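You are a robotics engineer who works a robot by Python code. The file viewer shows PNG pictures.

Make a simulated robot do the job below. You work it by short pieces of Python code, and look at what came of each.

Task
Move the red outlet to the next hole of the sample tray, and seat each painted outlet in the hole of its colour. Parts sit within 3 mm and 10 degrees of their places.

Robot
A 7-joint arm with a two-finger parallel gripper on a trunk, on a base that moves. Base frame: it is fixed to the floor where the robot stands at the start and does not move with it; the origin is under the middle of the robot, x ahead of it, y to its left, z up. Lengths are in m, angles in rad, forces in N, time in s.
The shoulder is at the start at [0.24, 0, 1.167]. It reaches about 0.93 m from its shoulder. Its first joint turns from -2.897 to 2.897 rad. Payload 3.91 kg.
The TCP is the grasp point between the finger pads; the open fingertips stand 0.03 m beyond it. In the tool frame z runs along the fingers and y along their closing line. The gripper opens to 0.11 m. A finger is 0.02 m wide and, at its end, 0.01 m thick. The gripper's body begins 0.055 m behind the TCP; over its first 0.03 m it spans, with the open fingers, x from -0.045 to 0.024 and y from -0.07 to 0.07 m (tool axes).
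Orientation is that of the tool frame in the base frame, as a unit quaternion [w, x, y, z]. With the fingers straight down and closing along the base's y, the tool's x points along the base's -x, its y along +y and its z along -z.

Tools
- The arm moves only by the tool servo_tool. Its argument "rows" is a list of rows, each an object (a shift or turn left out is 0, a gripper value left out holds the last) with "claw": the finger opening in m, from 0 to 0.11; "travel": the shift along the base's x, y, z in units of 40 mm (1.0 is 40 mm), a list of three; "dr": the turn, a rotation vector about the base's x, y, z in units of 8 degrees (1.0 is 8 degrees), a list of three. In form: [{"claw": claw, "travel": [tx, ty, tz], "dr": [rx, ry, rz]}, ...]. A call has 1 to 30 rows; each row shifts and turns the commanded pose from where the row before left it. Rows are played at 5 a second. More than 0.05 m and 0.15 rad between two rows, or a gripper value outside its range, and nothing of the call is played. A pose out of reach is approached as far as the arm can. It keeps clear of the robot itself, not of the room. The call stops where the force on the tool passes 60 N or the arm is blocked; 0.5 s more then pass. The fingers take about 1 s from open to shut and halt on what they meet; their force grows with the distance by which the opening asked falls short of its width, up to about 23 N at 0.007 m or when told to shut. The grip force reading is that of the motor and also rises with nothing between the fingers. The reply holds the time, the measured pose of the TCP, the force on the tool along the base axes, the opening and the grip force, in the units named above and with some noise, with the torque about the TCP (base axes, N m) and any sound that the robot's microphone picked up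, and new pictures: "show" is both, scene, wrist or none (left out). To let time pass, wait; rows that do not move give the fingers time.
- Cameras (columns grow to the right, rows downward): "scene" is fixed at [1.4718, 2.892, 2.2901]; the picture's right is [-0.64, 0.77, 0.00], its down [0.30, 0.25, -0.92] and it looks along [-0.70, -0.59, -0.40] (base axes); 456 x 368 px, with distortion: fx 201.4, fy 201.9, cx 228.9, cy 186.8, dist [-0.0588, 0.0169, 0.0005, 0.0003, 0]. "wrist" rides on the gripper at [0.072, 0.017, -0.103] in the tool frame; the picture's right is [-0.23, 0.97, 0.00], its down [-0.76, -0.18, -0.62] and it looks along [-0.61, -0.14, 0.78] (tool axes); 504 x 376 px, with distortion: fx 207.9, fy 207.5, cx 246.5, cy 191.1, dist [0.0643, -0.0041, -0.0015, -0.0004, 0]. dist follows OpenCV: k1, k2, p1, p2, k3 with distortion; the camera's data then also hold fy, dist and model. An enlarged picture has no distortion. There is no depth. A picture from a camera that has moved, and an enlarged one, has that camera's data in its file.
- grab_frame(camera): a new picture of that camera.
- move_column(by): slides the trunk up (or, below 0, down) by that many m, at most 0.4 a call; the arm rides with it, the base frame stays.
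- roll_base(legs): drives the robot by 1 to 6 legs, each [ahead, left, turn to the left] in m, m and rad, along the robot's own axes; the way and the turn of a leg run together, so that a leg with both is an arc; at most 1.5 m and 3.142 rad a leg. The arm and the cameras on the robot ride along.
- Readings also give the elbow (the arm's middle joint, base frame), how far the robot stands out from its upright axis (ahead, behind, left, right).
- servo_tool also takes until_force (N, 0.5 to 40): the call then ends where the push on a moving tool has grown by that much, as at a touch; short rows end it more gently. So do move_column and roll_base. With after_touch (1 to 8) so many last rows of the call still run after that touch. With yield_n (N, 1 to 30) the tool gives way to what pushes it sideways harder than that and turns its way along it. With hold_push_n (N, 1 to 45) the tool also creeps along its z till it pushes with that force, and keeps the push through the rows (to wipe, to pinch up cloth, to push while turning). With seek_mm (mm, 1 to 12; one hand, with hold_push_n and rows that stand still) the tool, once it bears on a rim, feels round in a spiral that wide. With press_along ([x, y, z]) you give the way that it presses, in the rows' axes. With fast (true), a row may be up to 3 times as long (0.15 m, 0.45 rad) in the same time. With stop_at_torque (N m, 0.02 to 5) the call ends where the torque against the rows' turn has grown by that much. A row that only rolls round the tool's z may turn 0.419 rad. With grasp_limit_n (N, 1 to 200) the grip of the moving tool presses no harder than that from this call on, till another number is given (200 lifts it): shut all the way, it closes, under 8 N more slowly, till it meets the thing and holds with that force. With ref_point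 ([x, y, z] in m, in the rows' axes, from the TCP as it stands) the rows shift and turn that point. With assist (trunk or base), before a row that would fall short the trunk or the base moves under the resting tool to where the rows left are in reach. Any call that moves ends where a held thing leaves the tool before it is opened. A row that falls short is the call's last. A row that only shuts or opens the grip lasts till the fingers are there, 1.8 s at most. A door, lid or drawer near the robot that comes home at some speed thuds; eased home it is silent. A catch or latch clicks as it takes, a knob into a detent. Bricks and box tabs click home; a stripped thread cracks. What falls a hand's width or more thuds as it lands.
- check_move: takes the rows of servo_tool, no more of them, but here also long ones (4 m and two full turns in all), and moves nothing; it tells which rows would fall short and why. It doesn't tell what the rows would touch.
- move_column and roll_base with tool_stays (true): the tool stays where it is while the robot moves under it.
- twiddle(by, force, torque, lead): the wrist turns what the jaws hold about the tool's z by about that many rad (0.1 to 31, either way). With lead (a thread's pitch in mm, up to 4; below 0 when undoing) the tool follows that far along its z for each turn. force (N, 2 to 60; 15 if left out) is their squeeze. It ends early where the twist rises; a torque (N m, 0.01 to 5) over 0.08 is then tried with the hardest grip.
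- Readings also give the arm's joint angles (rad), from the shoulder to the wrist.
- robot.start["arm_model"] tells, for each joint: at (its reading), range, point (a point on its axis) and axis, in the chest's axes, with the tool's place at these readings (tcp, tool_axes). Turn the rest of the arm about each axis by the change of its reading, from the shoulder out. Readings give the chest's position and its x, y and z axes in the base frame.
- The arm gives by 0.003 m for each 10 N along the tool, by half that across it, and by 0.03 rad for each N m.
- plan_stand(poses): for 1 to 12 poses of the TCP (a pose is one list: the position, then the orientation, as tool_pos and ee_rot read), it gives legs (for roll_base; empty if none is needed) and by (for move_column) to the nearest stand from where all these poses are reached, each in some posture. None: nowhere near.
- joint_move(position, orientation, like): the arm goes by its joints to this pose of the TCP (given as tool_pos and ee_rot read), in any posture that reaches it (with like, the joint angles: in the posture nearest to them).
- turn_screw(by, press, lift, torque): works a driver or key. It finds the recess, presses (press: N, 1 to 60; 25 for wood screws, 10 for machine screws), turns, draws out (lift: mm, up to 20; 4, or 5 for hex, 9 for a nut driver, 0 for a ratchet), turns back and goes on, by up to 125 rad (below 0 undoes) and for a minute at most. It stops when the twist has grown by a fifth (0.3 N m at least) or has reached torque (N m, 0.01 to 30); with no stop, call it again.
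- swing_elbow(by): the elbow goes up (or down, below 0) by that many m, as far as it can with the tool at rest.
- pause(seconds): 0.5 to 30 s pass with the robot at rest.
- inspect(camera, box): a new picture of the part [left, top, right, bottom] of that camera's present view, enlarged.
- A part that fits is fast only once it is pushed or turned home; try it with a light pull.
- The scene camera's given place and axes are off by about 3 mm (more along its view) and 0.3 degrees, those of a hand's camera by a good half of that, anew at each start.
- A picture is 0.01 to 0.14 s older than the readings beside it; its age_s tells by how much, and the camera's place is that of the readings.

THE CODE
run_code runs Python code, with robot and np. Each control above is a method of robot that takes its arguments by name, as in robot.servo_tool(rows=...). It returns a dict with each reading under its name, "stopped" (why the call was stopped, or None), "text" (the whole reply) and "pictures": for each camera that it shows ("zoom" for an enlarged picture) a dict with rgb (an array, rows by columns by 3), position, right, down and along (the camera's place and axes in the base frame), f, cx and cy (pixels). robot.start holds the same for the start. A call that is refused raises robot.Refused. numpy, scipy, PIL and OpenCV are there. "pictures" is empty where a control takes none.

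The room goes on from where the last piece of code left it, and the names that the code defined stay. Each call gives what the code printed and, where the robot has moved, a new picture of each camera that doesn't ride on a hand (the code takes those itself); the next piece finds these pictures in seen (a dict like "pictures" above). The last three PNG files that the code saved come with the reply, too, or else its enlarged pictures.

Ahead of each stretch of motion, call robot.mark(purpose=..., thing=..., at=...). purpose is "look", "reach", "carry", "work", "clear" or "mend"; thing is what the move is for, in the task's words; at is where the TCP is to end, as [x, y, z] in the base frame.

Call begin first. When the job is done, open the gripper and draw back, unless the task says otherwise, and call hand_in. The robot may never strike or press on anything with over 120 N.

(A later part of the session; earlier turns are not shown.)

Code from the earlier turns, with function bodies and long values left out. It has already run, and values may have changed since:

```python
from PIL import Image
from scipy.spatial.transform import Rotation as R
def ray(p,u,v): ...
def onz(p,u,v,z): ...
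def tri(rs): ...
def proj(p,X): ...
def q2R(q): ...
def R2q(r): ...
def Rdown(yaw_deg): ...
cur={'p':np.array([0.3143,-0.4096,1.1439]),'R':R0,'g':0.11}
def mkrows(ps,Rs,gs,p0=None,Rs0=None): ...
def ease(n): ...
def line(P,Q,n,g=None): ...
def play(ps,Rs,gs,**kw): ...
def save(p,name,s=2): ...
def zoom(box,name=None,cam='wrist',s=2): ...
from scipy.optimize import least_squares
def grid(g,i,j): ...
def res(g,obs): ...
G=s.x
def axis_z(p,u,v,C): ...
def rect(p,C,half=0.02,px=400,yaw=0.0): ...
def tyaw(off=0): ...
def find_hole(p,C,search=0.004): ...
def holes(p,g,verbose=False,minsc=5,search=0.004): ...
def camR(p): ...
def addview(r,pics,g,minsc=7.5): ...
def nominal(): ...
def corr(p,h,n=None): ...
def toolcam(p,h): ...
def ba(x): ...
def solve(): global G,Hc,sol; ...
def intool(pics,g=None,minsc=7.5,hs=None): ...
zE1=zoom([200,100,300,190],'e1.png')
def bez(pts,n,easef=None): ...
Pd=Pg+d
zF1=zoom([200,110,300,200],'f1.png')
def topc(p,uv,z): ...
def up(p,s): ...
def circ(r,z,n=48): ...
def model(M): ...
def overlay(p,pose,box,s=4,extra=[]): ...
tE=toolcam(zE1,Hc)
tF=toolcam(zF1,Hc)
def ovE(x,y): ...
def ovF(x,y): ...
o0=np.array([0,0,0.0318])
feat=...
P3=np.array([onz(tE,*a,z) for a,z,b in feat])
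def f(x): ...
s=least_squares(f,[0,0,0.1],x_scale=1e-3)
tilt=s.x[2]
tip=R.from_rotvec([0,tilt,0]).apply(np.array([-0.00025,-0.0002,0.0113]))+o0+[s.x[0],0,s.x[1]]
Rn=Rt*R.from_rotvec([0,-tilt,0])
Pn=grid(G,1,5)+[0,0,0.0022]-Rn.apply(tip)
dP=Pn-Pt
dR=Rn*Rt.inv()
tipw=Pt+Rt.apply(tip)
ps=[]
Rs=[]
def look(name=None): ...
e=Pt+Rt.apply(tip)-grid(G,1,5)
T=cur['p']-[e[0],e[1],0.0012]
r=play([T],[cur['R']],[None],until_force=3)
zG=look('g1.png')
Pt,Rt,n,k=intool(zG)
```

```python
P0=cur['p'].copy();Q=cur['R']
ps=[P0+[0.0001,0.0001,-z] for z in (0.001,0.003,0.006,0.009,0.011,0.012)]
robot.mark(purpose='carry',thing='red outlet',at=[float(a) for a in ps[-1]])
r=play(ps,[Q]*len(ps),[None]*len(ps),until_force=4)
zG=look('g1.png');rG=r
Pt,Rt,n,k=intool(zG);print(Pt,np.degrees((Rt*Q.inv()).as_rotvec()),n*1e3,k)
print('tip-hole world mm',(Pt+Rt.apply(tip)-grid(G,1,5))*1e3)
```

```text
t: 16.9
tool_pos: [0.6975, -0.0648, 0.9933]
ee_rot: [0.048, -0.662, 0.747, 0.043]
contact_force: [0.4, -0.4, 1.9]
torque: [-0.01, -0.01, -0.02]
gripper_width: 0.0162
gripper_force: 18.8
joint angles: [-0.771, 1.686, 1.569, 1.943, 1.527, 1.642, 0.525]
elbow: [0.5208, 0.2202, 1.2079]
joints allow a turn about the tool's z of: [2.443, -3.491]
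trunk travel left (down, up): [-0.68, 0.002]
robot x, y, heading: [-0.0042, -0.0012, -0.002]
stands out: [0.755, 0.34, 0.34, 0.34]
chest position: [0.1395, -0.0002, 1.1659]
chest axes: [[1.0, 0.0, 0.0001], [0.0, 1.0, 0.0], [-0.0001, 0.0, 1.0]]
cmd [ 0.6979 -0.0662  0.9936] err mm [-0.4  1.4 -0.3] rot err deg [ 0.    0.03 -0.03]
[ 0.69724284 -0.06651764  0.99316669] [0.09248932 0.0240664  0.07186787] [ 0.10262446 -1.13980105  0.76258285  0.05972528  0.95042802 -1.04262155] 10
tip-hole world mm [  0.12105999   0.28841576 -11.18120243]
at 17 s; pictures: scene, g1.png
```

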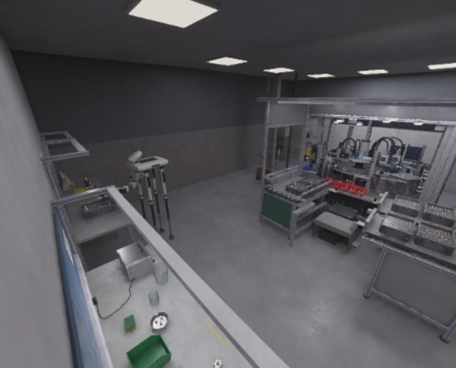

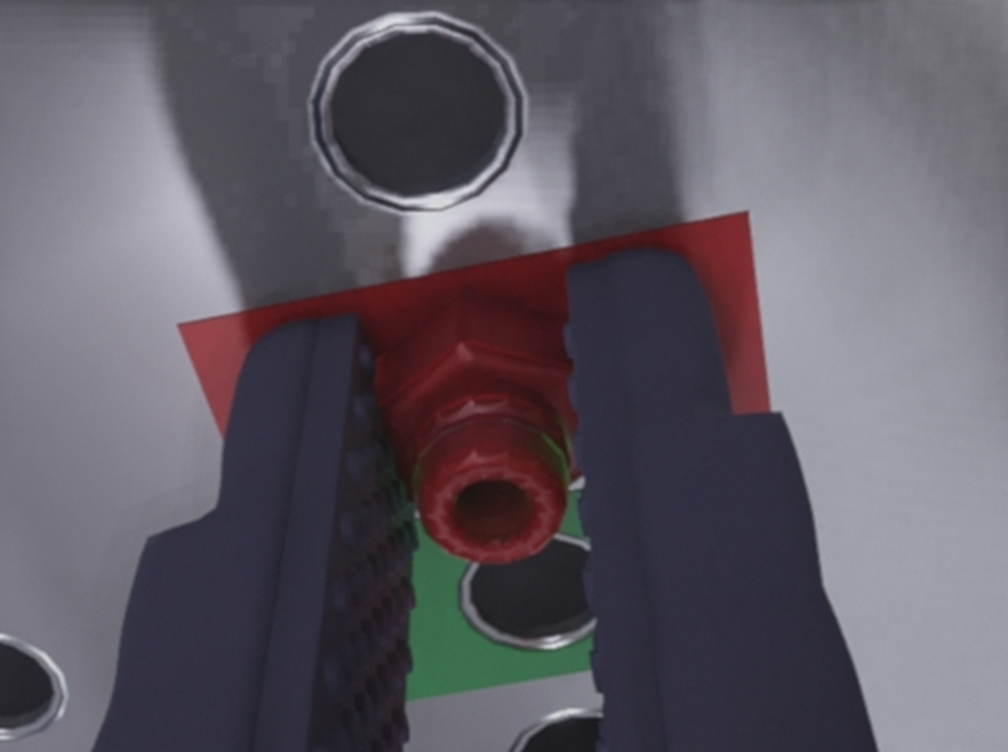

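```python
where={'red':(1,5),'green':(2,2),'blue':(2,8),'black':(3,7),'yellow':(3,3)}
def clearance(ps,Rs,gs,held=None):
    """least gap between fingers (and a held outlet) and the standing outlets, along the rows"""
    best=(1,None);pp=cur['p'];RR=cur['R'];gg=cur['g']
    xs=np.linspace(-.01,.01,5);zs=np.array([0.03,0.02,0.01])
    for k,(P,Q,g) in enumerate(zip(ps,Rs,gs)):
        g=gg if g is None else g
        for a in np.linspace(0.2,1,5):
            p=pp+(P-pp)*a;Rr=R.from_rotvec((Q*RR.inv()).as_rotvec()*a)*RR;w=max(gg+(g-gg)*a,0.0165)
            pts=[[x,s*(w/2+t),z] for x in xs for z in zs for s in(-1,1) for t in(0,0.005,0.011)]
            if held: pts+=[list(c) for c in circ(0.006,0.043,12)]+[list(c) for c in circ(0.0098,0.0318,12)]
            W=p+Rr.apply(np.array(pts))
            for nme,ij in where.items():
                if nme==held: continue
                C=grid(G,*ij);rr=np.linalg.norm(W[:,:2]-C[:2],axis=1);zz=W[:,2]-C[2]
                d=np.minimum(np.hypot(np.maximum(rr-0.0098,0),np.maximum(zz-0.007,0)),np.hypot(np.maximum(rr-0.006,0),np.maximum(zz-0.017,0))).min()
                if d<best[0]: best=(round(d,4),nme,k)
        pp,RR,gg=P,Q,g
    return best
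def arc(E,Q,n,h1=0.045,h2=None,zt=None):
    S=cur['p'];E=np.array(E);zt=G[2]+0.0315+h1 if zt is None else zt
    S1=np.r_[S[:2],zt];E1=np.r_[E[:2],zt]
    ps=bez([S,S1,S1,E1,E1,E],n)
    L=np.linalg.norm(E[:2]-S[:2]);rv=(Q*cur['R'].inv()).as_rotvec()
    fr=[min(1,np.linalg.norm(p[:2]-S[:2])/L) for p in ps]
    return ps,[R.from_rotvec(rv*a)*cur['R'] for a in fr]
def release_and_reach(name,off,n,h=0.05):
    P0=cur['p'].copy()
    C=grid(G,*where[name]);E=C+[0,0,0.0325]
    robot.mark(purpose='clear',thing=held+' outlet',at=[float(a) for a in P0])
    play([P0],[cur['R']],[0.034])
    ps,Rs=arc(E,Rdown(tyaw(off)),n,h)
    print('clearance',clearance(ps,Rs,[None]*n))
    return ps,Rs,E
held='red'
cur['g']=0.034
E=grid(G,2,2)+[0,0,0.0325]
ps,Rs=arc(E,Rdown(tyaw(17.6)),12,0.05)
print(np.round((np.array(ps)-grid(G,2,2))*1e3,1));print(clearance(ps,Rs,[None]*12))
print(max(np.linalg.norm(r['dr'])*np.radians(8) for r in mkrows(ps,Rs,[None]*12)))
```

```text
[[-45.7  79.6  34.2]
 [-45.7  79.5  42.8]
 [-45.   78.4  55.6]
 [-41.1  71.5  69.4]
 [-32.8  57.   76.5]
 [-23.1  40.3  78.4]
 [-13.5  23.5  76.8]
 [ -5.    8.8  70.3]
 [ -0.8   1.4  56.9]
 [ -0.1   0.1  44.1]
 [ -0.    0.   35.6]
 [  0.    0.   32.5]]
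(np.float64(0.0067), 'red', 1)
0.06674572882653727
at 17 s; pictures: none, as the robot has not moved
```

```python
def release(name):
    P0=cur['p'].copy()
    robot.mark(purpose='clear',thing=name+' outlet',at=[float(a) for a in P0])
    r=robot.servo_tool(rows=[{'claw':0.034}]);cur['g']=0.034
    print('opened',r['gripper_width'],r['contact_force'],r['stopped'])
    return r
release('red')
zR=zoom([200,110,300,200],'r1.png')
ps,Rs=arc(E,Rdown(tyaw(17.6)),12,0.044)
print(clearance(ps,Rs,[None]*12))
robot.mark(purpose='reach',thing='green outlet',at=[float(a) for a in E])
r=play(ps,Rs,[None]*12,show='wrist');save(r['pictures']['wrist'],'w.png')
occupied=set(where.values())
zH=look('h1.png');rH=r
Pt,Rt,n,k=intool(zH);print(Pt,np.degrees((Rt*cur['R'].inv()).as_rotvec()),n*1e3,k)
print('hole in tool mm',Rt.inv().apply(grid(G,2,2)-Pt)*1e3)
```

```text
opened 0.0335 [1.7, 0.1, 3.3] None
(np.float64(0.0067), 'red', 1)
t: 20.5
tool_pos: [0.7433, -0.1463, 0.9936]
ee_rot: [0.002, 0.765, -0.644, -0.001]
contact_force: [0.3, -0.3, 0.0]
torque: [0.02, 0.03, -0.01]
gripper_width: 0.034
gripper_force: 0.1
joint angles: [-0.576, 1.656, 1.559, 1.71, 1.48, 1.571, 0.262]
elbow: [0.5568, 0.1666, 1.1975]
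joints allow a turn about the tool's z of: [2.618, -3.316]
trunk travel left (down, up): [-0.68, 0.002]
robot x, y, heading: [-0.0042, -0.0012, -0.002]
stands out: [0.803, 0.34, 0.34, 0.34]
chest position: [0.1396, -0.0002, 1.1658]
chest axes: [[1.0, 0.0, 0.0], [0.0, 1.0, 0.0], [0.0, 0.0, 1.0]]
cmd [ 0.7436 -0.1458  0.995 ] err mm [-0.3 -0.5 -1.4] rot err deg [-0.1   0.24  0.1 ]
[ 0.74273026 -0.14572982  0.99452066] [-0.07636381  0.29804188  0.2964081 ] [0.65807088 0.20988579 2.35747056 0.22402521 0.9252496  0.46952773] 10
hole in tool mm [ 0.23471448 -1.02179272 32.0373951 ]
at 20 s; pictures: scene, r1.png, w.png, h1.png
```

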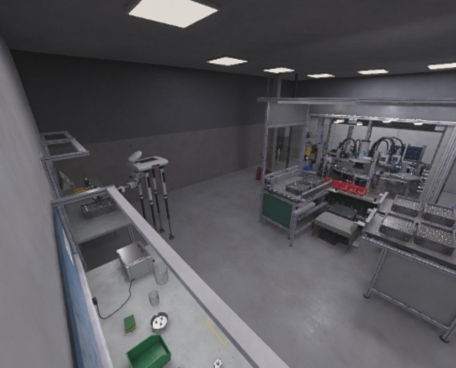

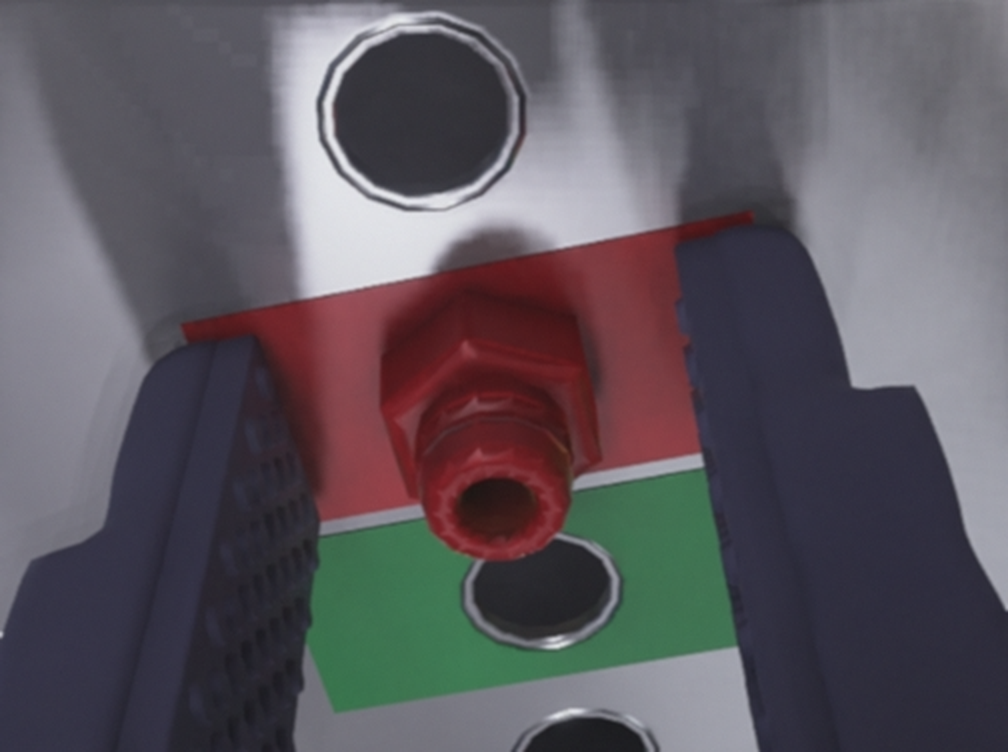

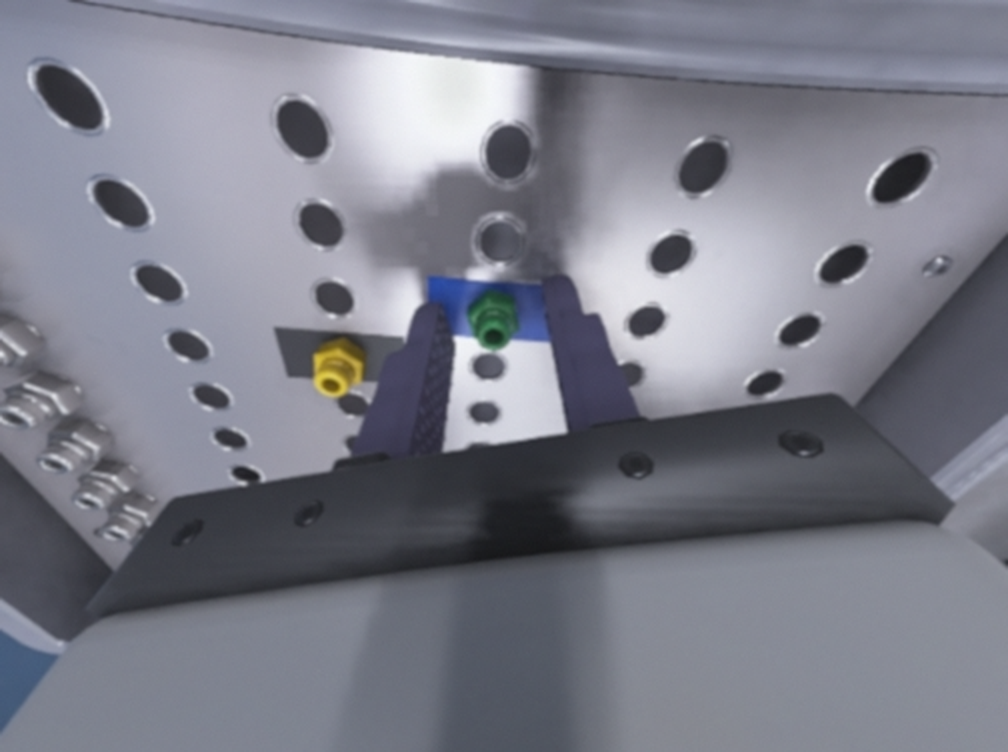

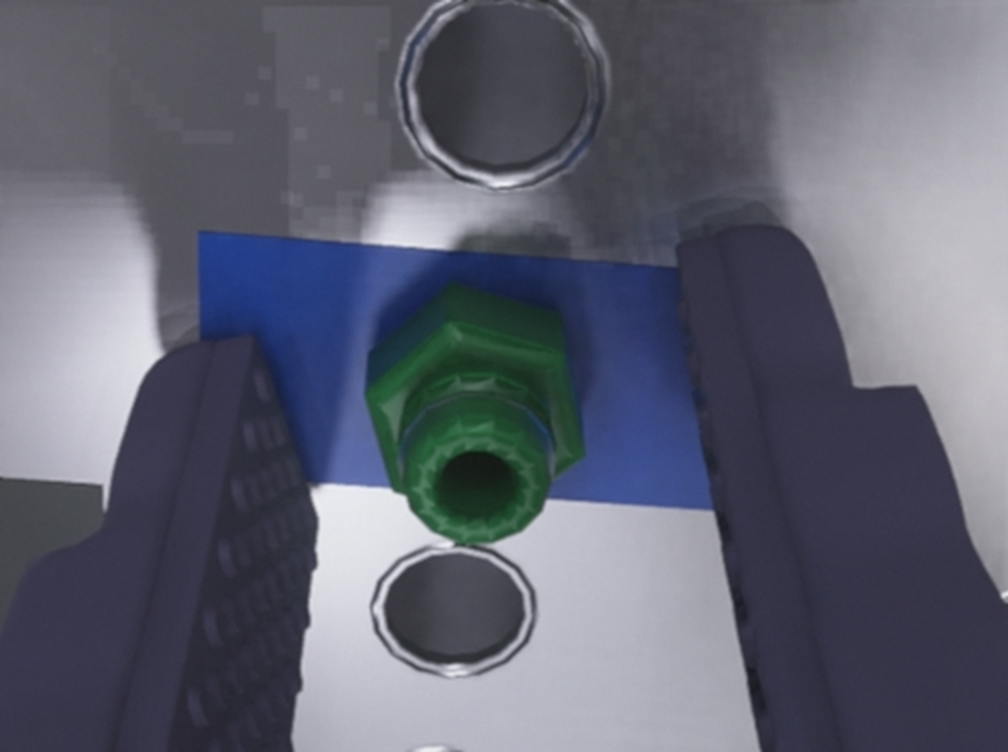

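```python
def grip(name,Pt,Rt):
    h=Rt.inv().apply(grid(G,*where[name])-Pt)
    T=cur['p']+Rt.apply(h-np.array([0,-0.0001,0.0316]))
    r=play([T,T],[cur['R']]*2,[0.034,0.008])
    return r
def carry(name,ij,off,n,h=0.044):
    E=grid(G,*ij)+[0,0,0.0316+0.0113+0.0035]
    ps,Rs=arc(E,Rdown(tyaw(off)),n,h)
    print('clearance',clearance(ps,Rs,[None]*n,held=name))
    # the stem must be out of its hole before it goes sideways
    S=cur['p'];print('sideways at 13 mm of lift (mm):',np.interp(0.013,[0]+[p[2]-S[2] for p in ps[:n//2]],[0]+[np.linalg.norm(p[:2]-S[:2]) for p in ps[:n//2]])*1e3)
    return ps,Rs,E
r=grip('green',Pt,Rt)
zI=zoom([200,110,300,200],'i1.png')
ps,Rs,E=carry('green',(1,6),0,13,0.046)
print(np.round((np.array(ps)-grid(G,1,6))*1e3,1))
```

```text
t: 21.3
tool_pos: [0.7439, -0.1456, 0.9931]
ee_rot: [0.002, 0.765, -0.644, -0.001]
contact_force: [-0.3, 1.6, 0.3]
torque: [0.0, 0.0, 0.01]
gripper_width: 0.0163
gripper_force: 18.7
joint angles: [-0.576, 1.656, 1.559, 1.709, 1.48, 1.573, 0.265]
elbow: [0.5568, 0.1666, 1.1975]
joints allow a turn about the tool's z of: [2.618, -3.316]
trunk travel left (down, up): [-0.68, 0.002]
robot x, y, heading: [-0.0042, -0.0012, -0.002]
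stands out: [0.804, 0.34, 0.34, 0.34]
chest position: [0.1396, -0.0002, 1.1658]
chest axes: [[1.0, 0.0, 0.0], [0.0, 1.0, 0.0], [0.0, 0.0, 1.0]]
cmd [ 0.7446 -0.1459  0.9945] err mm [-0.7  0.3 -1.4] rot err deg [-0.1   0.24  0.1 ]
clearance (np.float64(0.0095), 'red', 11)
sideways at 13 mm of lift (mm): 0.5159646125200142
[[  43.3 -108.2   34.8]
 [  43.3 -108.1   42.4]
 [  42.7 -106.6   53.8]
 [  39.5  -98.8   65.5]
 [  33.7  -84.3   71.7]
 [  27.1  -67.6   74.4]
 [  20.1  -50.3   75.2]
 [  13.4  -33.4   74.5]
 [   7.2  -17.9   72.2]
 [   2.2   -5.4   66.6]
 [   0.2   -0.4   56.7]
 [   0.    -0.    49.1]
 [   0.     0.    46.4]]
at 21 s; pictures: scene, i1.png
```

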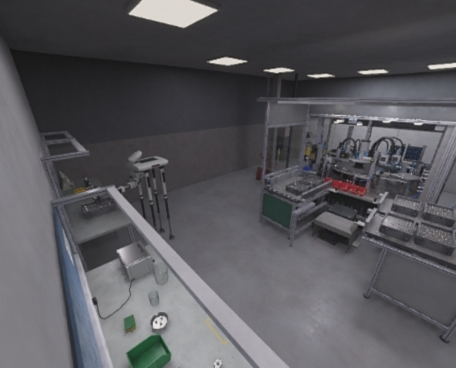

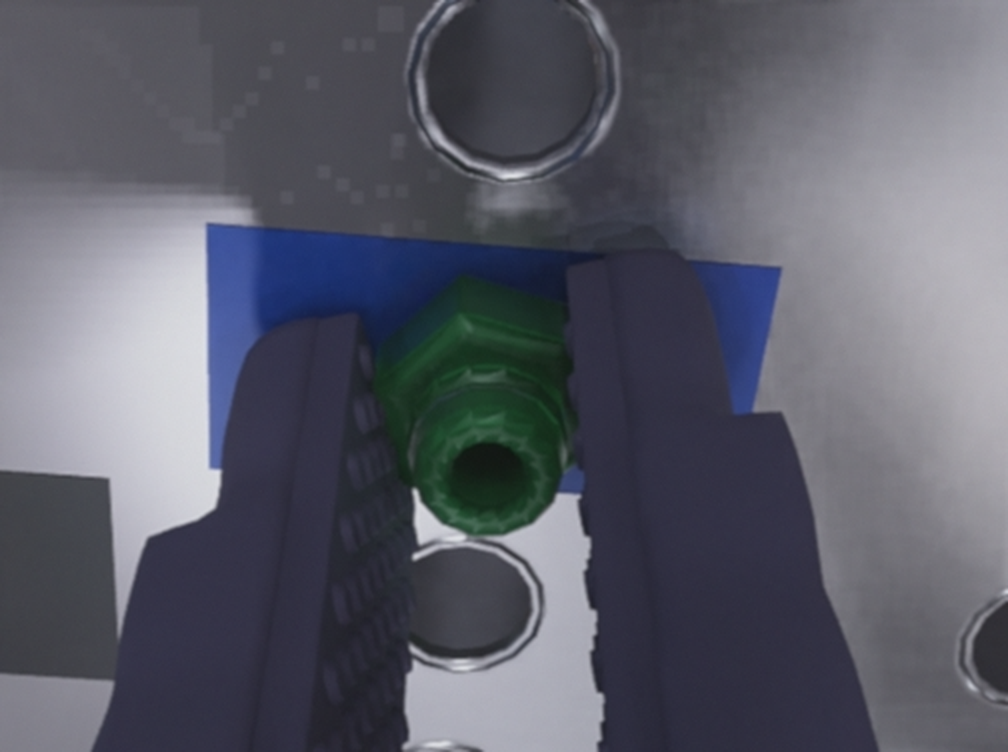

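```python
def arc(E,Q,n,h=0.044,zv=0.018,zv2=None):
    S=cur['p'];E=np.array(E);zb=G[2]+0.0316;zt=zb+h;zv2=zv if zv2 is None else zv2
    A=np.r_[S[:2],max(S[2],zb+zv)];B=np.r_[E[:2],max(E[2],zb+zv2)]
    S1=np.r_[S[:2],zt];E1=np.r_[E[:2],zt]
    P=np.array([S]+[A]+bez([A,S1,S1,E1,E1,B],200,lambda n:np.arange(1,n+1)/n)+[E])
    L=np.r_[0,np.cumsum(np.linalg.norm(np.diff(P,axis=0),axis=1)+1e-9)]
    ps=[np.array([np.interp(a,L,P[:,k]) for k in range(3)]) for a in ease(n)*L[-1]]
    D=np.linalg.norm(E[:2]-S[:2]);rv=(Q*cur['R'].inv()).as_rotvec()
    fr=[min(1,np.linalg.norm(p[:2]-S[:2])/D) for p in ps]
    return ps,[R.from_rotvec(rv*a)*cur['R'] for a in fr]
ps,Rs,E=carry('green',(1,6),0,14,0.044)
print(np.round((np.array(ps)-grid(G,1,6))*1e3,1))
robot.mark(purpose='carry',thing='green outlet',at=[float(a) for a in grid(G,1,6)+[0,0,0.0316]])
r=play(ps,Rs,[None]*len(ps))
occupied=set(where.values())-{where['green']}|{(1,6)}
zJ=look('j1.png');rJ=r
Pt,Rt,n,k=intool(zJ);print(Pt,np.degrees((Rt*cur['R'].inv()).as_rotvec()),n*1e3,k)
print('hole in tool mm',Rt.inv().apply(grid(G,1,6)-Pt)*1e3)
```

```text
clearance (np.float64(0.0095), 'red', 12)
sideways at 13 mm of lift (mm): 0.0017695120620739853
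[[ 4.330e+01 -1.082e+02  3.450e+01]
 [ 4.330e+01 -1.082e+02  4.120e+01]
 [ 4.330e+01 -1.082e+02  5.160e+01]
 [ 4.210e+01 -1.053e+02  6.410e+01]
 [ 3.700e+01 -9.260e+01  7.070e+01]
 [ 3.080e+01 -7.710e+01  7.310e+01]
 [ 2.430e+01 -6.080e+01  7.390e+01]
 [ 1.780e+01 -4.440e+01  7.380e+01]
 [ 1.150e+01 -2.880e+01  7.280e+01]
 [ 5.900e+00 -1.470e+01  7.050e+01]
 [ 1.500e+00 -3.600e+00  6.490e+01]
 [ 1.000e-01 -1.000e-01  5.560e+01]
 [ 0.000e+00  0.000e+00  4.880e+01]
 [ 0.000e+00  0.000e+00  4.640e+01]]
t: 24.5
tool_pos: [0.7009, -0.0399, 1.0091]
ee_rot: [0.0, -0.656, 0.755, 0.001]
contact_force: [0.0, 0.3, 0.0]
torque: [0.0, -0.04, -0.01]
gripper_width: 0.0163
gripper_force: 18.9
joint angles: [-0.888, 1.634, 1.499, 1.941, 1.487, 1.614, 0.653]
elbow: [0.4948, 0.2549, 1.1942]
joints allow a turn about the tool's z of: [2.269, -3.665]
trunk travel left (down, up): [-0.68, 0.002]
robot x, y, heading: [-0.0042, -0.0012, -0.002]
stands out: [0.76, 0.34, 0.34, 0.34]
chest position: [0.1411, -0.0005, 1.169]
chest axes: [[1.0, 0.0, 0.0], [0.0, 1.0, 0.0], [0.0, 0.0, 1.0]]
cmd [ 0.7012 -0.0377  1.0089] err mm [-0.3 -2.2  0.2] rot err deg [ 0.09  0.08 -0.14]
[ 0.70109277 -0.03915267  1.00827878] [ 0.16775307 -0.04777557 -0.02439657] [ 0.65870968 -0.10245146 -0.23127227  0.71971663 -0.2944175  -0.09511255] 9
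hole in tool mm [-1.31874511  0.06505851 45.80458956]
at 25 s; pictures: scene, j1.png
```

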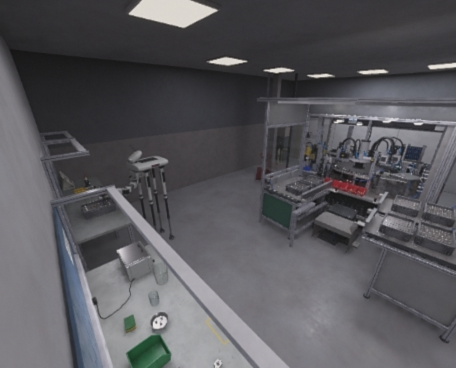

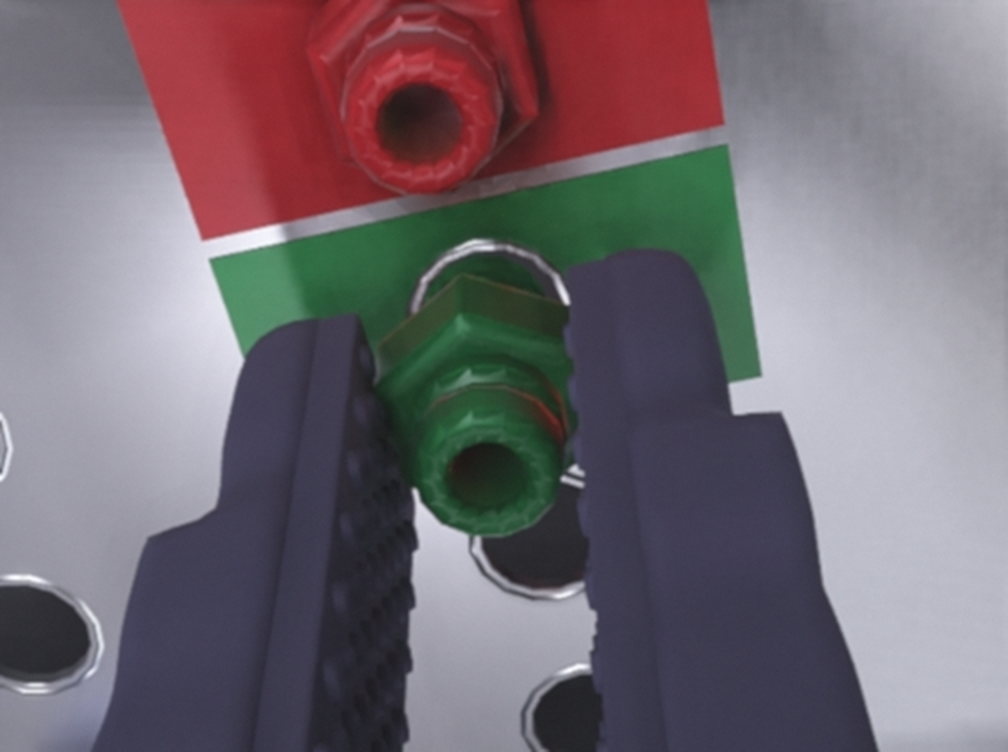

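```python
def parttip(p,top,hexlow,zh=0.0316):
    """stem tip in the tool frame from the top's centre and the hex's front corner (2x pixels)"""
    a=topc(p,top,zh-0.0166);b=topc(p,hexlow,zh)
    print('top',a.round(2),'hex corner',b.round(2),'(upright: x apart by 9.45)',round(b[0]-a[0],2))
    return np.array([a[0],a[1],(zh+0.0113)*1e3])*1e-3
zJ=look()
r=robot.grab_frame(camera='wrist');print(r.get('t'),r['text'][:600])
Pt,Rt,n,k=intool(zJ);print(Pt,np.degrees((Rt*cur['R'].inv()).as_rotvec()),n*1e3,k)
h=Rt.inv().apply(grid(G,1,6)-Pt);print('hole in tool mm',h*1e3)
tip=parttip(zJ[0],(488,474),(464,274))
ov=overlay(zJ[0],np.r_[tip[:2],0.0316,0,0,0],(175,110,305,280),extra=[circ(0.00665,0)+h])
Image.fromarray(ov).save('ov.png')
```

```text
None taken
[ 0.70108942 -0.03914693  1.00827148] [ 0.17071641 -0.04907118 -0.01720596] [ 0.66183136 -0.10538402 -0.24281867  0.77139902 -0.31717716  0.03037606] 10
hole in tool mm [-1.31105794  0.06147005 45.79734223]
top [ 0.72  0.22 15.  ] hex corner [10.09  0.33 31.6 ] (upright: x apart by 9.45) 9.37
at 25 s; pictures: ov.png
```

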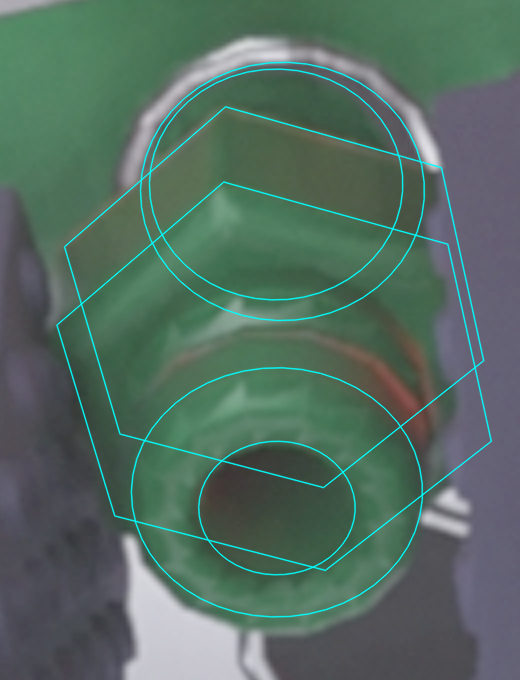

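```python
tip[1]=0.0001
def centre(ij,tip,zt=0.0014):
    global Pt,Rt,zK
    e=Pt+Rt.apply(tip)-grid(G,*ij)
    T=cur['p']-[e[0],e[1],e[2]-zt]
    mid=cur['p']+(T-cur['p'])*[0.8,0.8,0.5]
    r=play([mid,T],[cur['R']]*2,[None]*2)
    zK=look('k1.png')
    Pt,Rt,n,k=intool(zK);e=Pt+Rt.apply(tip)-grid(G,*ij)
    print(Pt,k,'tip-hole world mm',e*1e3)
    return e
e=centre((1,6),tip)
```

```text
t: 25.2
tool_pos: [0.7024, -0.0364, 1.0082]
ee_rot: [0.001, -0.656, 0.755, 0.001]
contact_force: [0.2, -0.1, 0.1]
torque: [-0.01, 0.01, -0.01]
gripper_width: 0.0163
gripper_force: 18.2
joint angles: [-0.892, 1.634, 1.499, 1.939, 1.487, 1.614, 0.66]
elbow: [0.4942, 0.2574, 1.1929]
joints allow a turn about the tool's z of: [2.269, -3.665]
trunk travel left (down, up): [-0.68, 0.002]
robot x, y, heading: [-0.0042, -0.0012, -0.002]
stands out: [0.761, 0.34, 0.34, 0.34]
chest position: [0.1411, -0.0005, 1.169]
chest axes: [[1.0, 0.0, 0.0], [0.0, 1.0, 0.0], [0.0, 0.0, 1.0]]
cmd [ 0.7016 -0.0357  1.0074] err mm [ 0.8 -0.7  0.8] rot err deg [ 0.16 -0.01 -0.14]
[ 0.70202373 -0.03699462  1.00807545] 9 tip-hole world mm [0.62197771 0.03749383 2.69651191]
at 25 s; pictures: scene, k1.png
```

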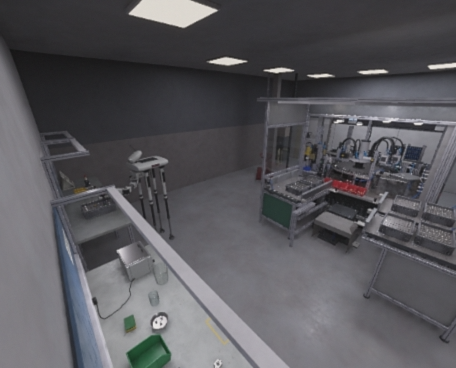

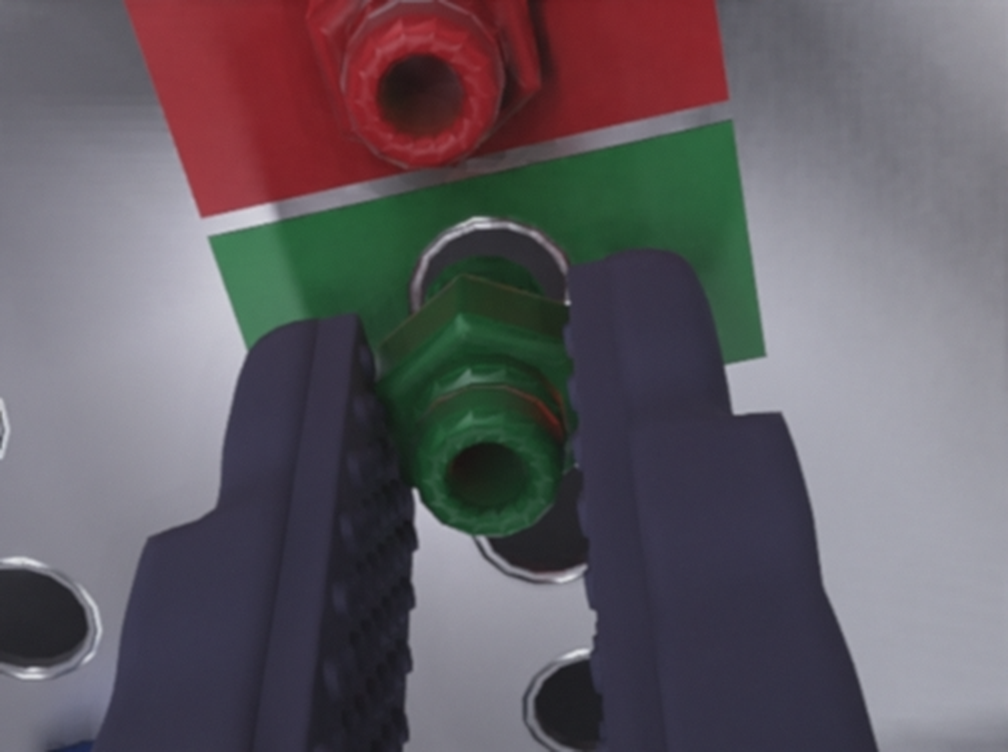

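```python
def insert(name,ij,e,depth,gain=0.8):
    global Pt,Rt,zK
    P0=cur['p'].copy();Q=cur['R'];c=np.array([-e[0]*gain,-e[1]*gain,0])
    zs=list(np.arange(0.0008,e[2]+0.0016,0.001))
    z=zs[-1]
    zs+=[z+0.0018]+list(np.linspace(z+0.0018,depth-0.001,4)[1:])+[depth]
    ps=[P0+c-[0,0,a] for a in zs]
    r=play(ps,[Q]*len(ps),[None]*len(ps),until_force=4)
    if r['stopped'] is not None: cur['R']=Q
    zK=look('k1.png')
    Pt,Rt,n,k=intool(zK);e=Pt+Rt.apply(tip)-grid(G,*ij)
    print(Pt,k,'tip-hole world mm',e*1e3)
    return r,e
r,e=insert('green',(1,6),e,0.0133)
```

```text
t: 27.3
tool_pos: [0.7009, -0.0353, 0.9941]
ee_rot: [0.0, -0.656, 0.755, 0.0]
contact_force: [0.0, 0.4, 1.2]
torque: [0.01, 0.01, 0.0]
gripper_width: 0.0163
gripper_force: 19.1
joint angles: [-0.897, 1.618, 1.524, 1.948, 1.51, 1.597, 0.658]
elbow: [0.4902, 0.2581, 1.1858]
joints allow a turn about the tool's z of: [2.269, -3.665]
trunk travel left (down, up): [-0.68, 0.002]
robot x, y, heading: [-0.0042, -0.0012, -0.002]
stands out: [0.76, 0.34, 0.34, 0.34]
chest position: [0.141, -0.0006, 1.1691]
chest axes: [[1.0, 0.0, 0.0001], [0.0, 1.0, 0.0], [-0.0001, 0.0, 1.0]]
cmd [ 0.7011 -0.0357  0.9941] err mm [-0.2  0.4  0. ] rot err deg [ 0.    0.   -0.14]
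[ 0.70071316 -0.03588997  0.99456539] 8 tip-hole world mm [ -0.68244158   1.1551773  -10.81376947]
at 27 s; pictures: scene, k1.png
```

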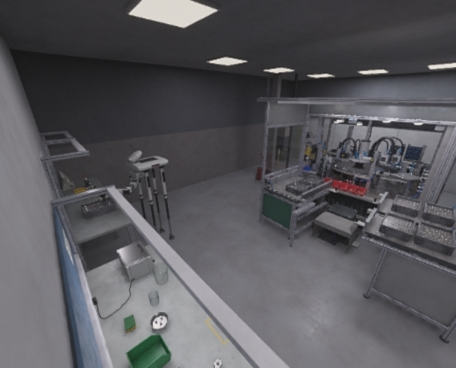

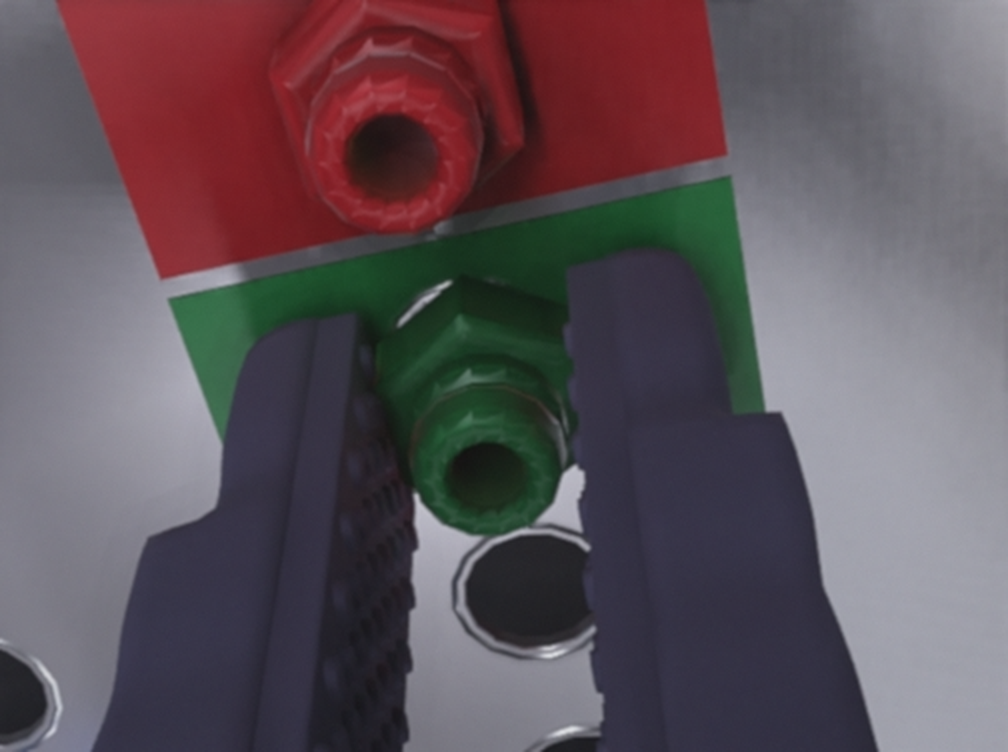

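```python
r=play([cur['p']+[0.0004,-0.0008,-0.0005]],[cur['R']],[None],until_force=4)
where['green']=(1,6)
release('green')
zR=zoom([200,110,300,200],'r1.png')
def reach(name,off,n,h=0.044):
    global Pt,Rt,occupied,zH
    E=grid(G,*where[name])+[0.0005,0.0002,0.0325]
    ps,Rs=arc(E,Rdown(tyaw(off)),n,h,zv=0.016)
    c=clearance(ps,Rs,[None]*n);print('clearance',c);assert c[0]>0.004
    robot.mark(purpose='reach',thing=name+' outlet',at=[float(a) for a in E])
    r=play(ps,Rs,[None]*n,show='wrist');save(r['pictures']['wrist'],'w.png')
    occupied=set(where.values())
    zH=look('h1.png')
    Pt,Rt,nn,k=intool(zH);print(Pt,'offset',((Pt-cur['p'])*1e3).round(2),k)
    print('hole in tool mm',Rt.inv().apply(grid(G,*where[name])-Pt)*1e3)
    return r
print(robot.check_move(rows=mkrows(*arc(grid(G,2,8)+[0,0,0.0325],Rdown(tyaw(-26)),11,0.04),[None]*11))['text'])
```

```text
t: 27.8
tool_pos: [0.7013, -0.0358, 0.9941]
ee_rot: [0.0, -0.656, 0.755, 0.001]
contact_force: [-0.2, 1.0, 2.4]
torque: [0.01, 0.05, -0.02]
gripper_width: 0.0163
gripper_force: 18.0
joint angles: [-0.894, 1.618, 1.524, 1.944, 1.51, 1.599, 0.658]
elbow: [0.4935, 0.2563, 1.1871]
joints allow a turn about the tool's z of: [2.269, -3.665]
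trunk travel left (down, up): [-0.68, 0.002]
robot x, y, heading: [-0.0042, -0.0012, -0.002]
stands out: [0.76, 0.34, 0.34, 0.34]
chest position: [0.1408, -0.0004, 1.1691]
chest axes: [[1.0, 0.0001, 0.0003], [-0.0001, 1.0, -0.0001], [-0.0003, 0.0001, 1.0]]
cmd [ 0.7015 -0.0365  0.9936] err mm [-0.2  0.7  0.5] rot err deg [ 0.09  0.08 -0.14]
opened 0.034 [0.2, 0.8, 0.0] None
every row is in reach
at 29 s; pictures: scene, r1.png
```

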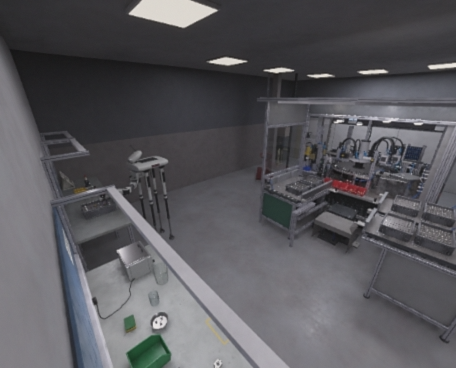

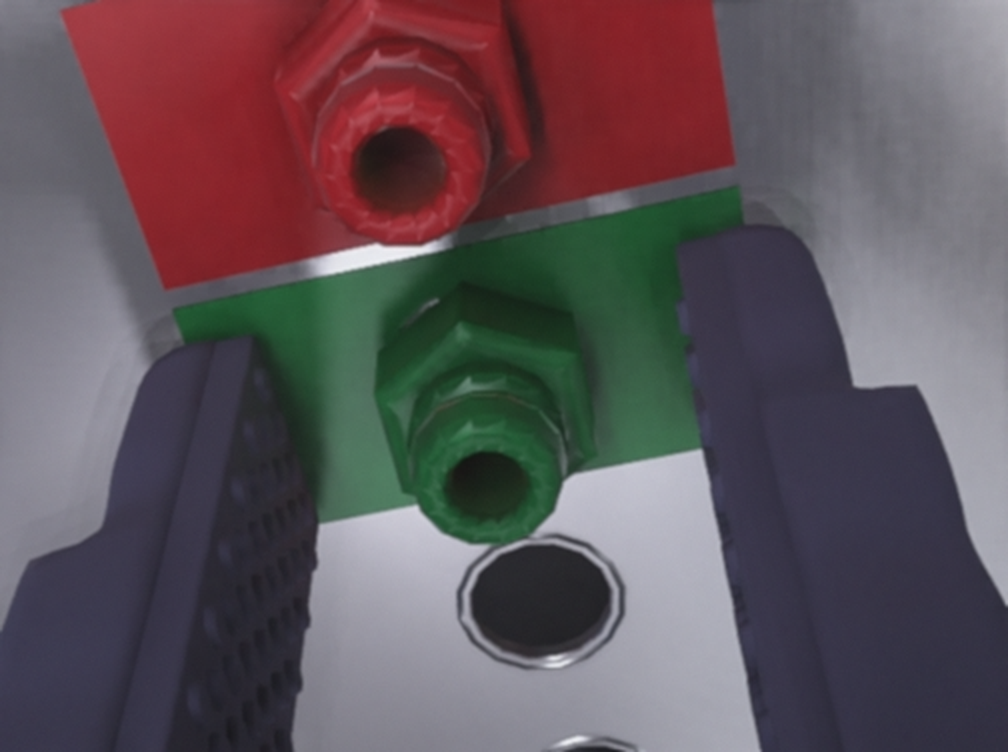

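```python
r=reach('blue',-26,11,0.04)
```

```text
clearance (np.float64(0.0069), 'blue', 9)
t: 31.4
tool_pos: [0.7657, 0.005, 0.9951]
ee_rot: [0.001, -0.47, 0.883, 0.0]
contact_force: [0.7, 0.0, 0.0]
torque: [-0.01, 0.02, 0.03]
gripper_width: 0.034
gripper_force: 0.0
joint angles: [-0.86, 1.62, 1.511, 1.705, 1.517, 1.625, 1.316]
elbow: [0.5015, 0.2493, 1.1781]
joints allow a turn about the tool's z of: [1.571, -4.363]
trunk travel left (down, up): [-0.68, 0.002]
robot x, y, heading: [-0.0042, -0.0012, -0.002]
stands out: [0.825, 0.34, 0.34, 0.34]
chest position: [0.1402, 0.0003, 1.1604]
chest axes: [[1.0, 0.0, 0.0003], [0.0, 1.0, 0.0], [-0.0003, 0.0, 1.0]]
cmd [0.765  0.0049 0.995 ] err mm [0.7 0.1 0.1] rot err deg [ 0.05 -0.1  -0.06]
[0.76507683 0.00413266 0.99521373] offset [ 0.11 -0.73  0.24] 10
hole in tool mm [-1.30883411e-02  7.38334178e-01  3.27371437e+01]
at 31 s; pictures: scene, w.png, h1.png
```

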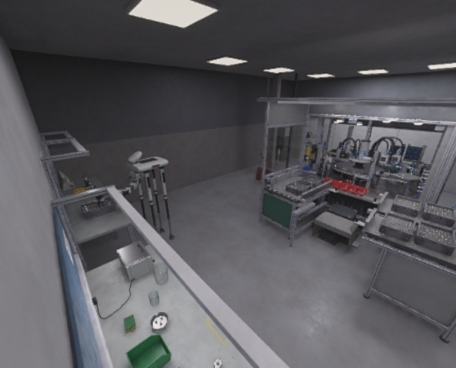

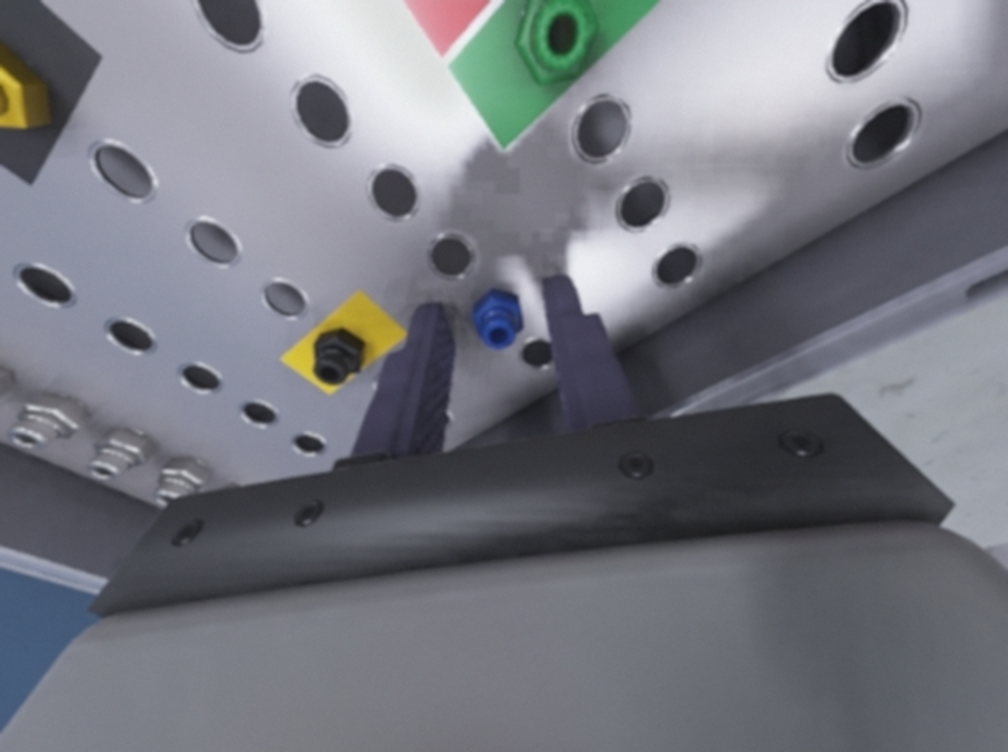

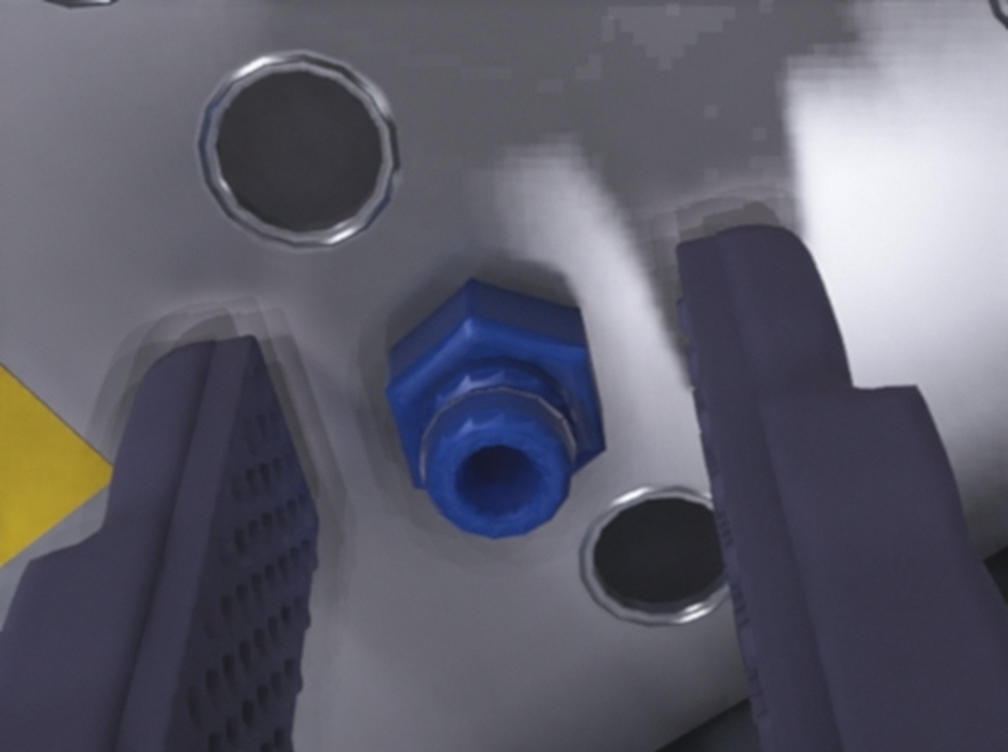

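```python
OFF=np.array([-0.00025,-0.00055,0])
def take_to(name,ij,off,n,h=0.04):
    global Pt,Rt,occupied,zJ,zI,hl
    r=grip(name,Pt,Rt)
    assert 0.0155<r['gripper_width']<0.0175,r['gripper_width']
    zI=look()
    occupied=set(where.values())
    Pi,Ri,_,k=intool(zI);hl=Ri.inv().apply(grid(G,*where[name])-Pi);print('old hole in tool at grasp',hl*1e3,k)
    E=grid(G,*ij)+[0,0,hl[2]+0.0113+0.003]-OFF-Rdown(tyaw(off)).apply([hl[0],0,0])
    ps,Rs=arc(E,Rdown(tyaw(off)),n,h,zv=0.018,zv2=0.022)
    c=clearance(ps,Rs,[None]*n,held=name);print('clearance',c);assert c[0]>0.005
    robot.mark(purpose='carry',thing=name+' outlet',at=[float(a) for a in grid(G,*ij)+[0,0,0.0316]])
    r=play(ps,Rs,[None]*n)
    occupied=(set(where.values())-{where[name]})|{ij}
    zJ=look('j1.png')
    Pt,Rt,nn,k=intool(zJ);print(Pt,'offset',((Pt-cur['p'])*1e3).round(2),k)
    print('hole in tool mm',Rt.inv().apply(grid(G,*ij)-Pt)*1e3)
    return r
r=take_to('blue',(2,2),-5.5,15,0.036)
```

```text
t: 32.2
tool_pos: [0.7648, 0.0033, 0.9949]
ee_rot: [0.001, -0.47, 0.883, 0.0]
contact_force: [-0.7, 0.9, 1.6]
torque: [0.0, 0.02, 0.0]
gripper_width: 0.0164
gripper_force: 18.4
joint angles: [-0.862, 1.62, 1.511, 1.71, 1.517, 1.625, 1.312]
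elbow: [0.5015, 0.2493, 1.1781]
joints allow a turn about the tool's z of: [1.571, -4.363]
trunk travel left (down, up): [-0.675, 0.008]
robot x, y, heading: [-0.0042, -0.0012, -0.002]
stands out: [0.824, 0.34, 0.34, 0.34]
chest position: [0.1404, 0.0003, 1.1605]
chest axes: [[1.0, 0.0, 0.0001], [0.0, 1.0, 0.0], [-0.0001, 0.0, 1.0]]
cmd [0.7643 0.0053 0.9938] err mm [ 0.5 -2.   1.1] rot err deg [ 0.05 -0.1  -0.06]
old hole in tool at grasp [-1.04661755 -0.06711559 32.43386132] 9
clearance (np.float64(0.0324), 'yellow', 14)
t: 35.5
tool_pos: [0.7451, -0.1469, 1.0093]
ee_rot: [-0.002, -0.619, 0.785, 0.002]
contact_force: [-0.2, -0.3, -0.5]
torque: [-0.02, 0.01, 0.01]
gripper_width: 0.0164
gripper_force: 18.0
joint angles: [-0.569, 1.672, 1.525, 1.693, 1.463, 1.606, 0.679]
elbow: [0.562, 0.1643, 1.1958]
joints allow a turn about the tool's z of: [2.269, -3.84]
trunk travel left (down, up): [-0.675, 0.008]
robot x, y, heading: [-0.0042, -0.0012, -0.002]
stands out: [0.806, 0.34, 0.34, 0.34]
chest position: [0.1405, 0.0003, 1.1604]
chest axes: [[1.0, 0.0, 0.0], [0.0, 1.0, 0.0], [0.0, 0.0, 1.0]]
cmd [ 0.7436 -0.1463  1.0092] err mm [ 1.5 -0.6  0.1] rot err deg [ 0.04  0.32 -0.1 ]
[ 0.74532407 -0.14625544  1.00883047] offset [ 1.71  0.04 -0.38] 16
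hole in tool mm [8.94178847e-03 1.56822257e+00 4.63592387e+01]
at 36 s; pictures: scene, j1.png
```

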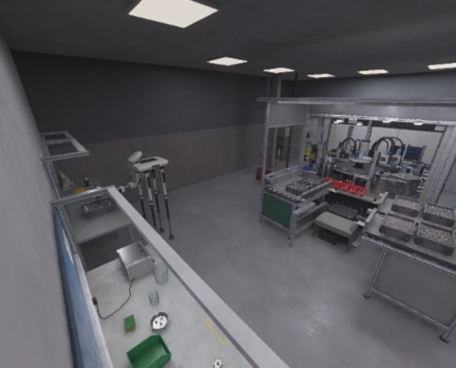

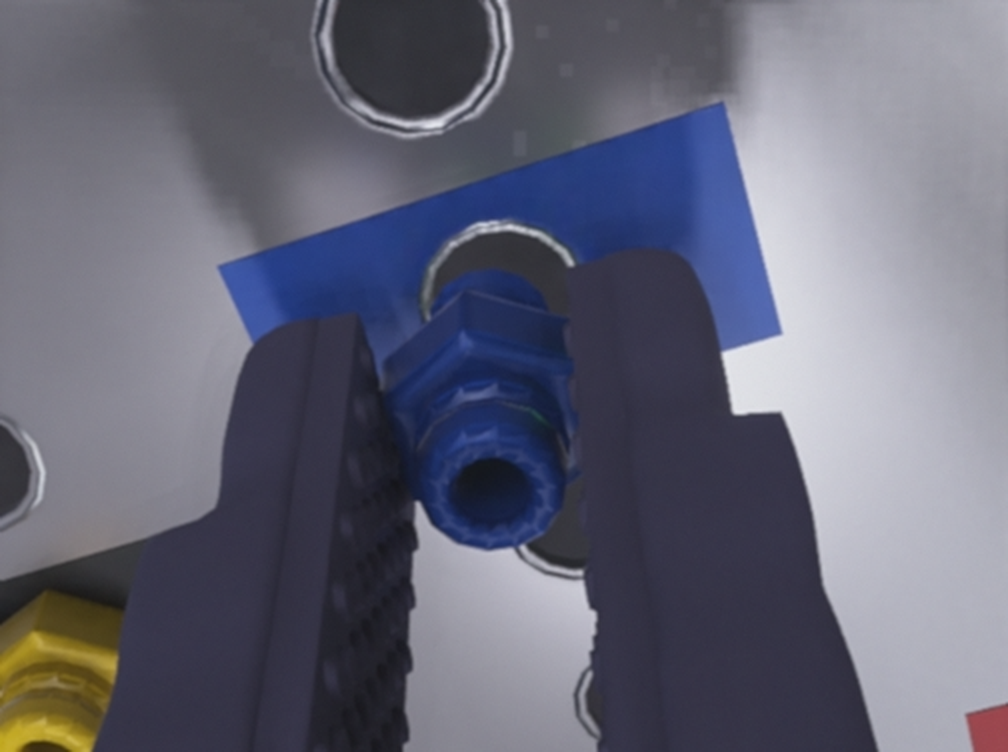

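```python
tip=parttip(zJ[0],(491,489),(467,290),hl[2])
h=Rt.inv().apply(grid(G,2,2)-Pt)
Image.fromarray(overlay(zJ[0],np.r_[tip[:2],hl[2],0,0,0],(175,110,305,280),extra=[circ(0.00665,0)+h])).save('ov.png')
tip[1]-=0.0001
e=centre((2,2),tip,0.0012)
```

```text
top [-1.22  0.02 15.83] hex corner [ 8.22  0.14 32.43] (upright: x apart by 9.45) 9.45
t: 36.3
tool_pos: [0.7429, -0.1468, 1.0079]
ee_rot: [-0.002, -0.618, 0.786, 0.002]
contact_force: [0.0, -0.2, -0.3]
torque: [-0.01, 0.0, -0.01]
gripper_width: 0.0164
gripper_force: 18.5
joint angles: [-0.571, 1.672, 1.525, 1.705, 1.463, 1.604, 0.67]
elbow: [0.5605, 0.1627, 1.1988]
joints allow a turn about the tool's z of: [2.269, -3.84]
trunk travel left (down, up): [-0.675, 0.008]
robot x, y, heading: [-0.0042, -0.0012, -0.002]
stands out: [0.803, 0.34, 0.34, 0.34]
chest position: [0.1405, 0.0003, 1.1604]
chest axes: [[1.0, 0.0, 0.0], [0.0, 1.0, 0.0], [0.0, 0.0, 1.0]]
cmd [ 0.7417 -0.1471  1.0078] err mm [1.2 0.3 0.1] rot err deg [ 0.04  0.32 -0.26]
[ 0.74235805 -0.1473618   1.00767524] 16 tip-hole world mm [-1.06784745 -0.31041257  1.46343613]
at 36 s; pictures: scene, ov.png, k1.png
```

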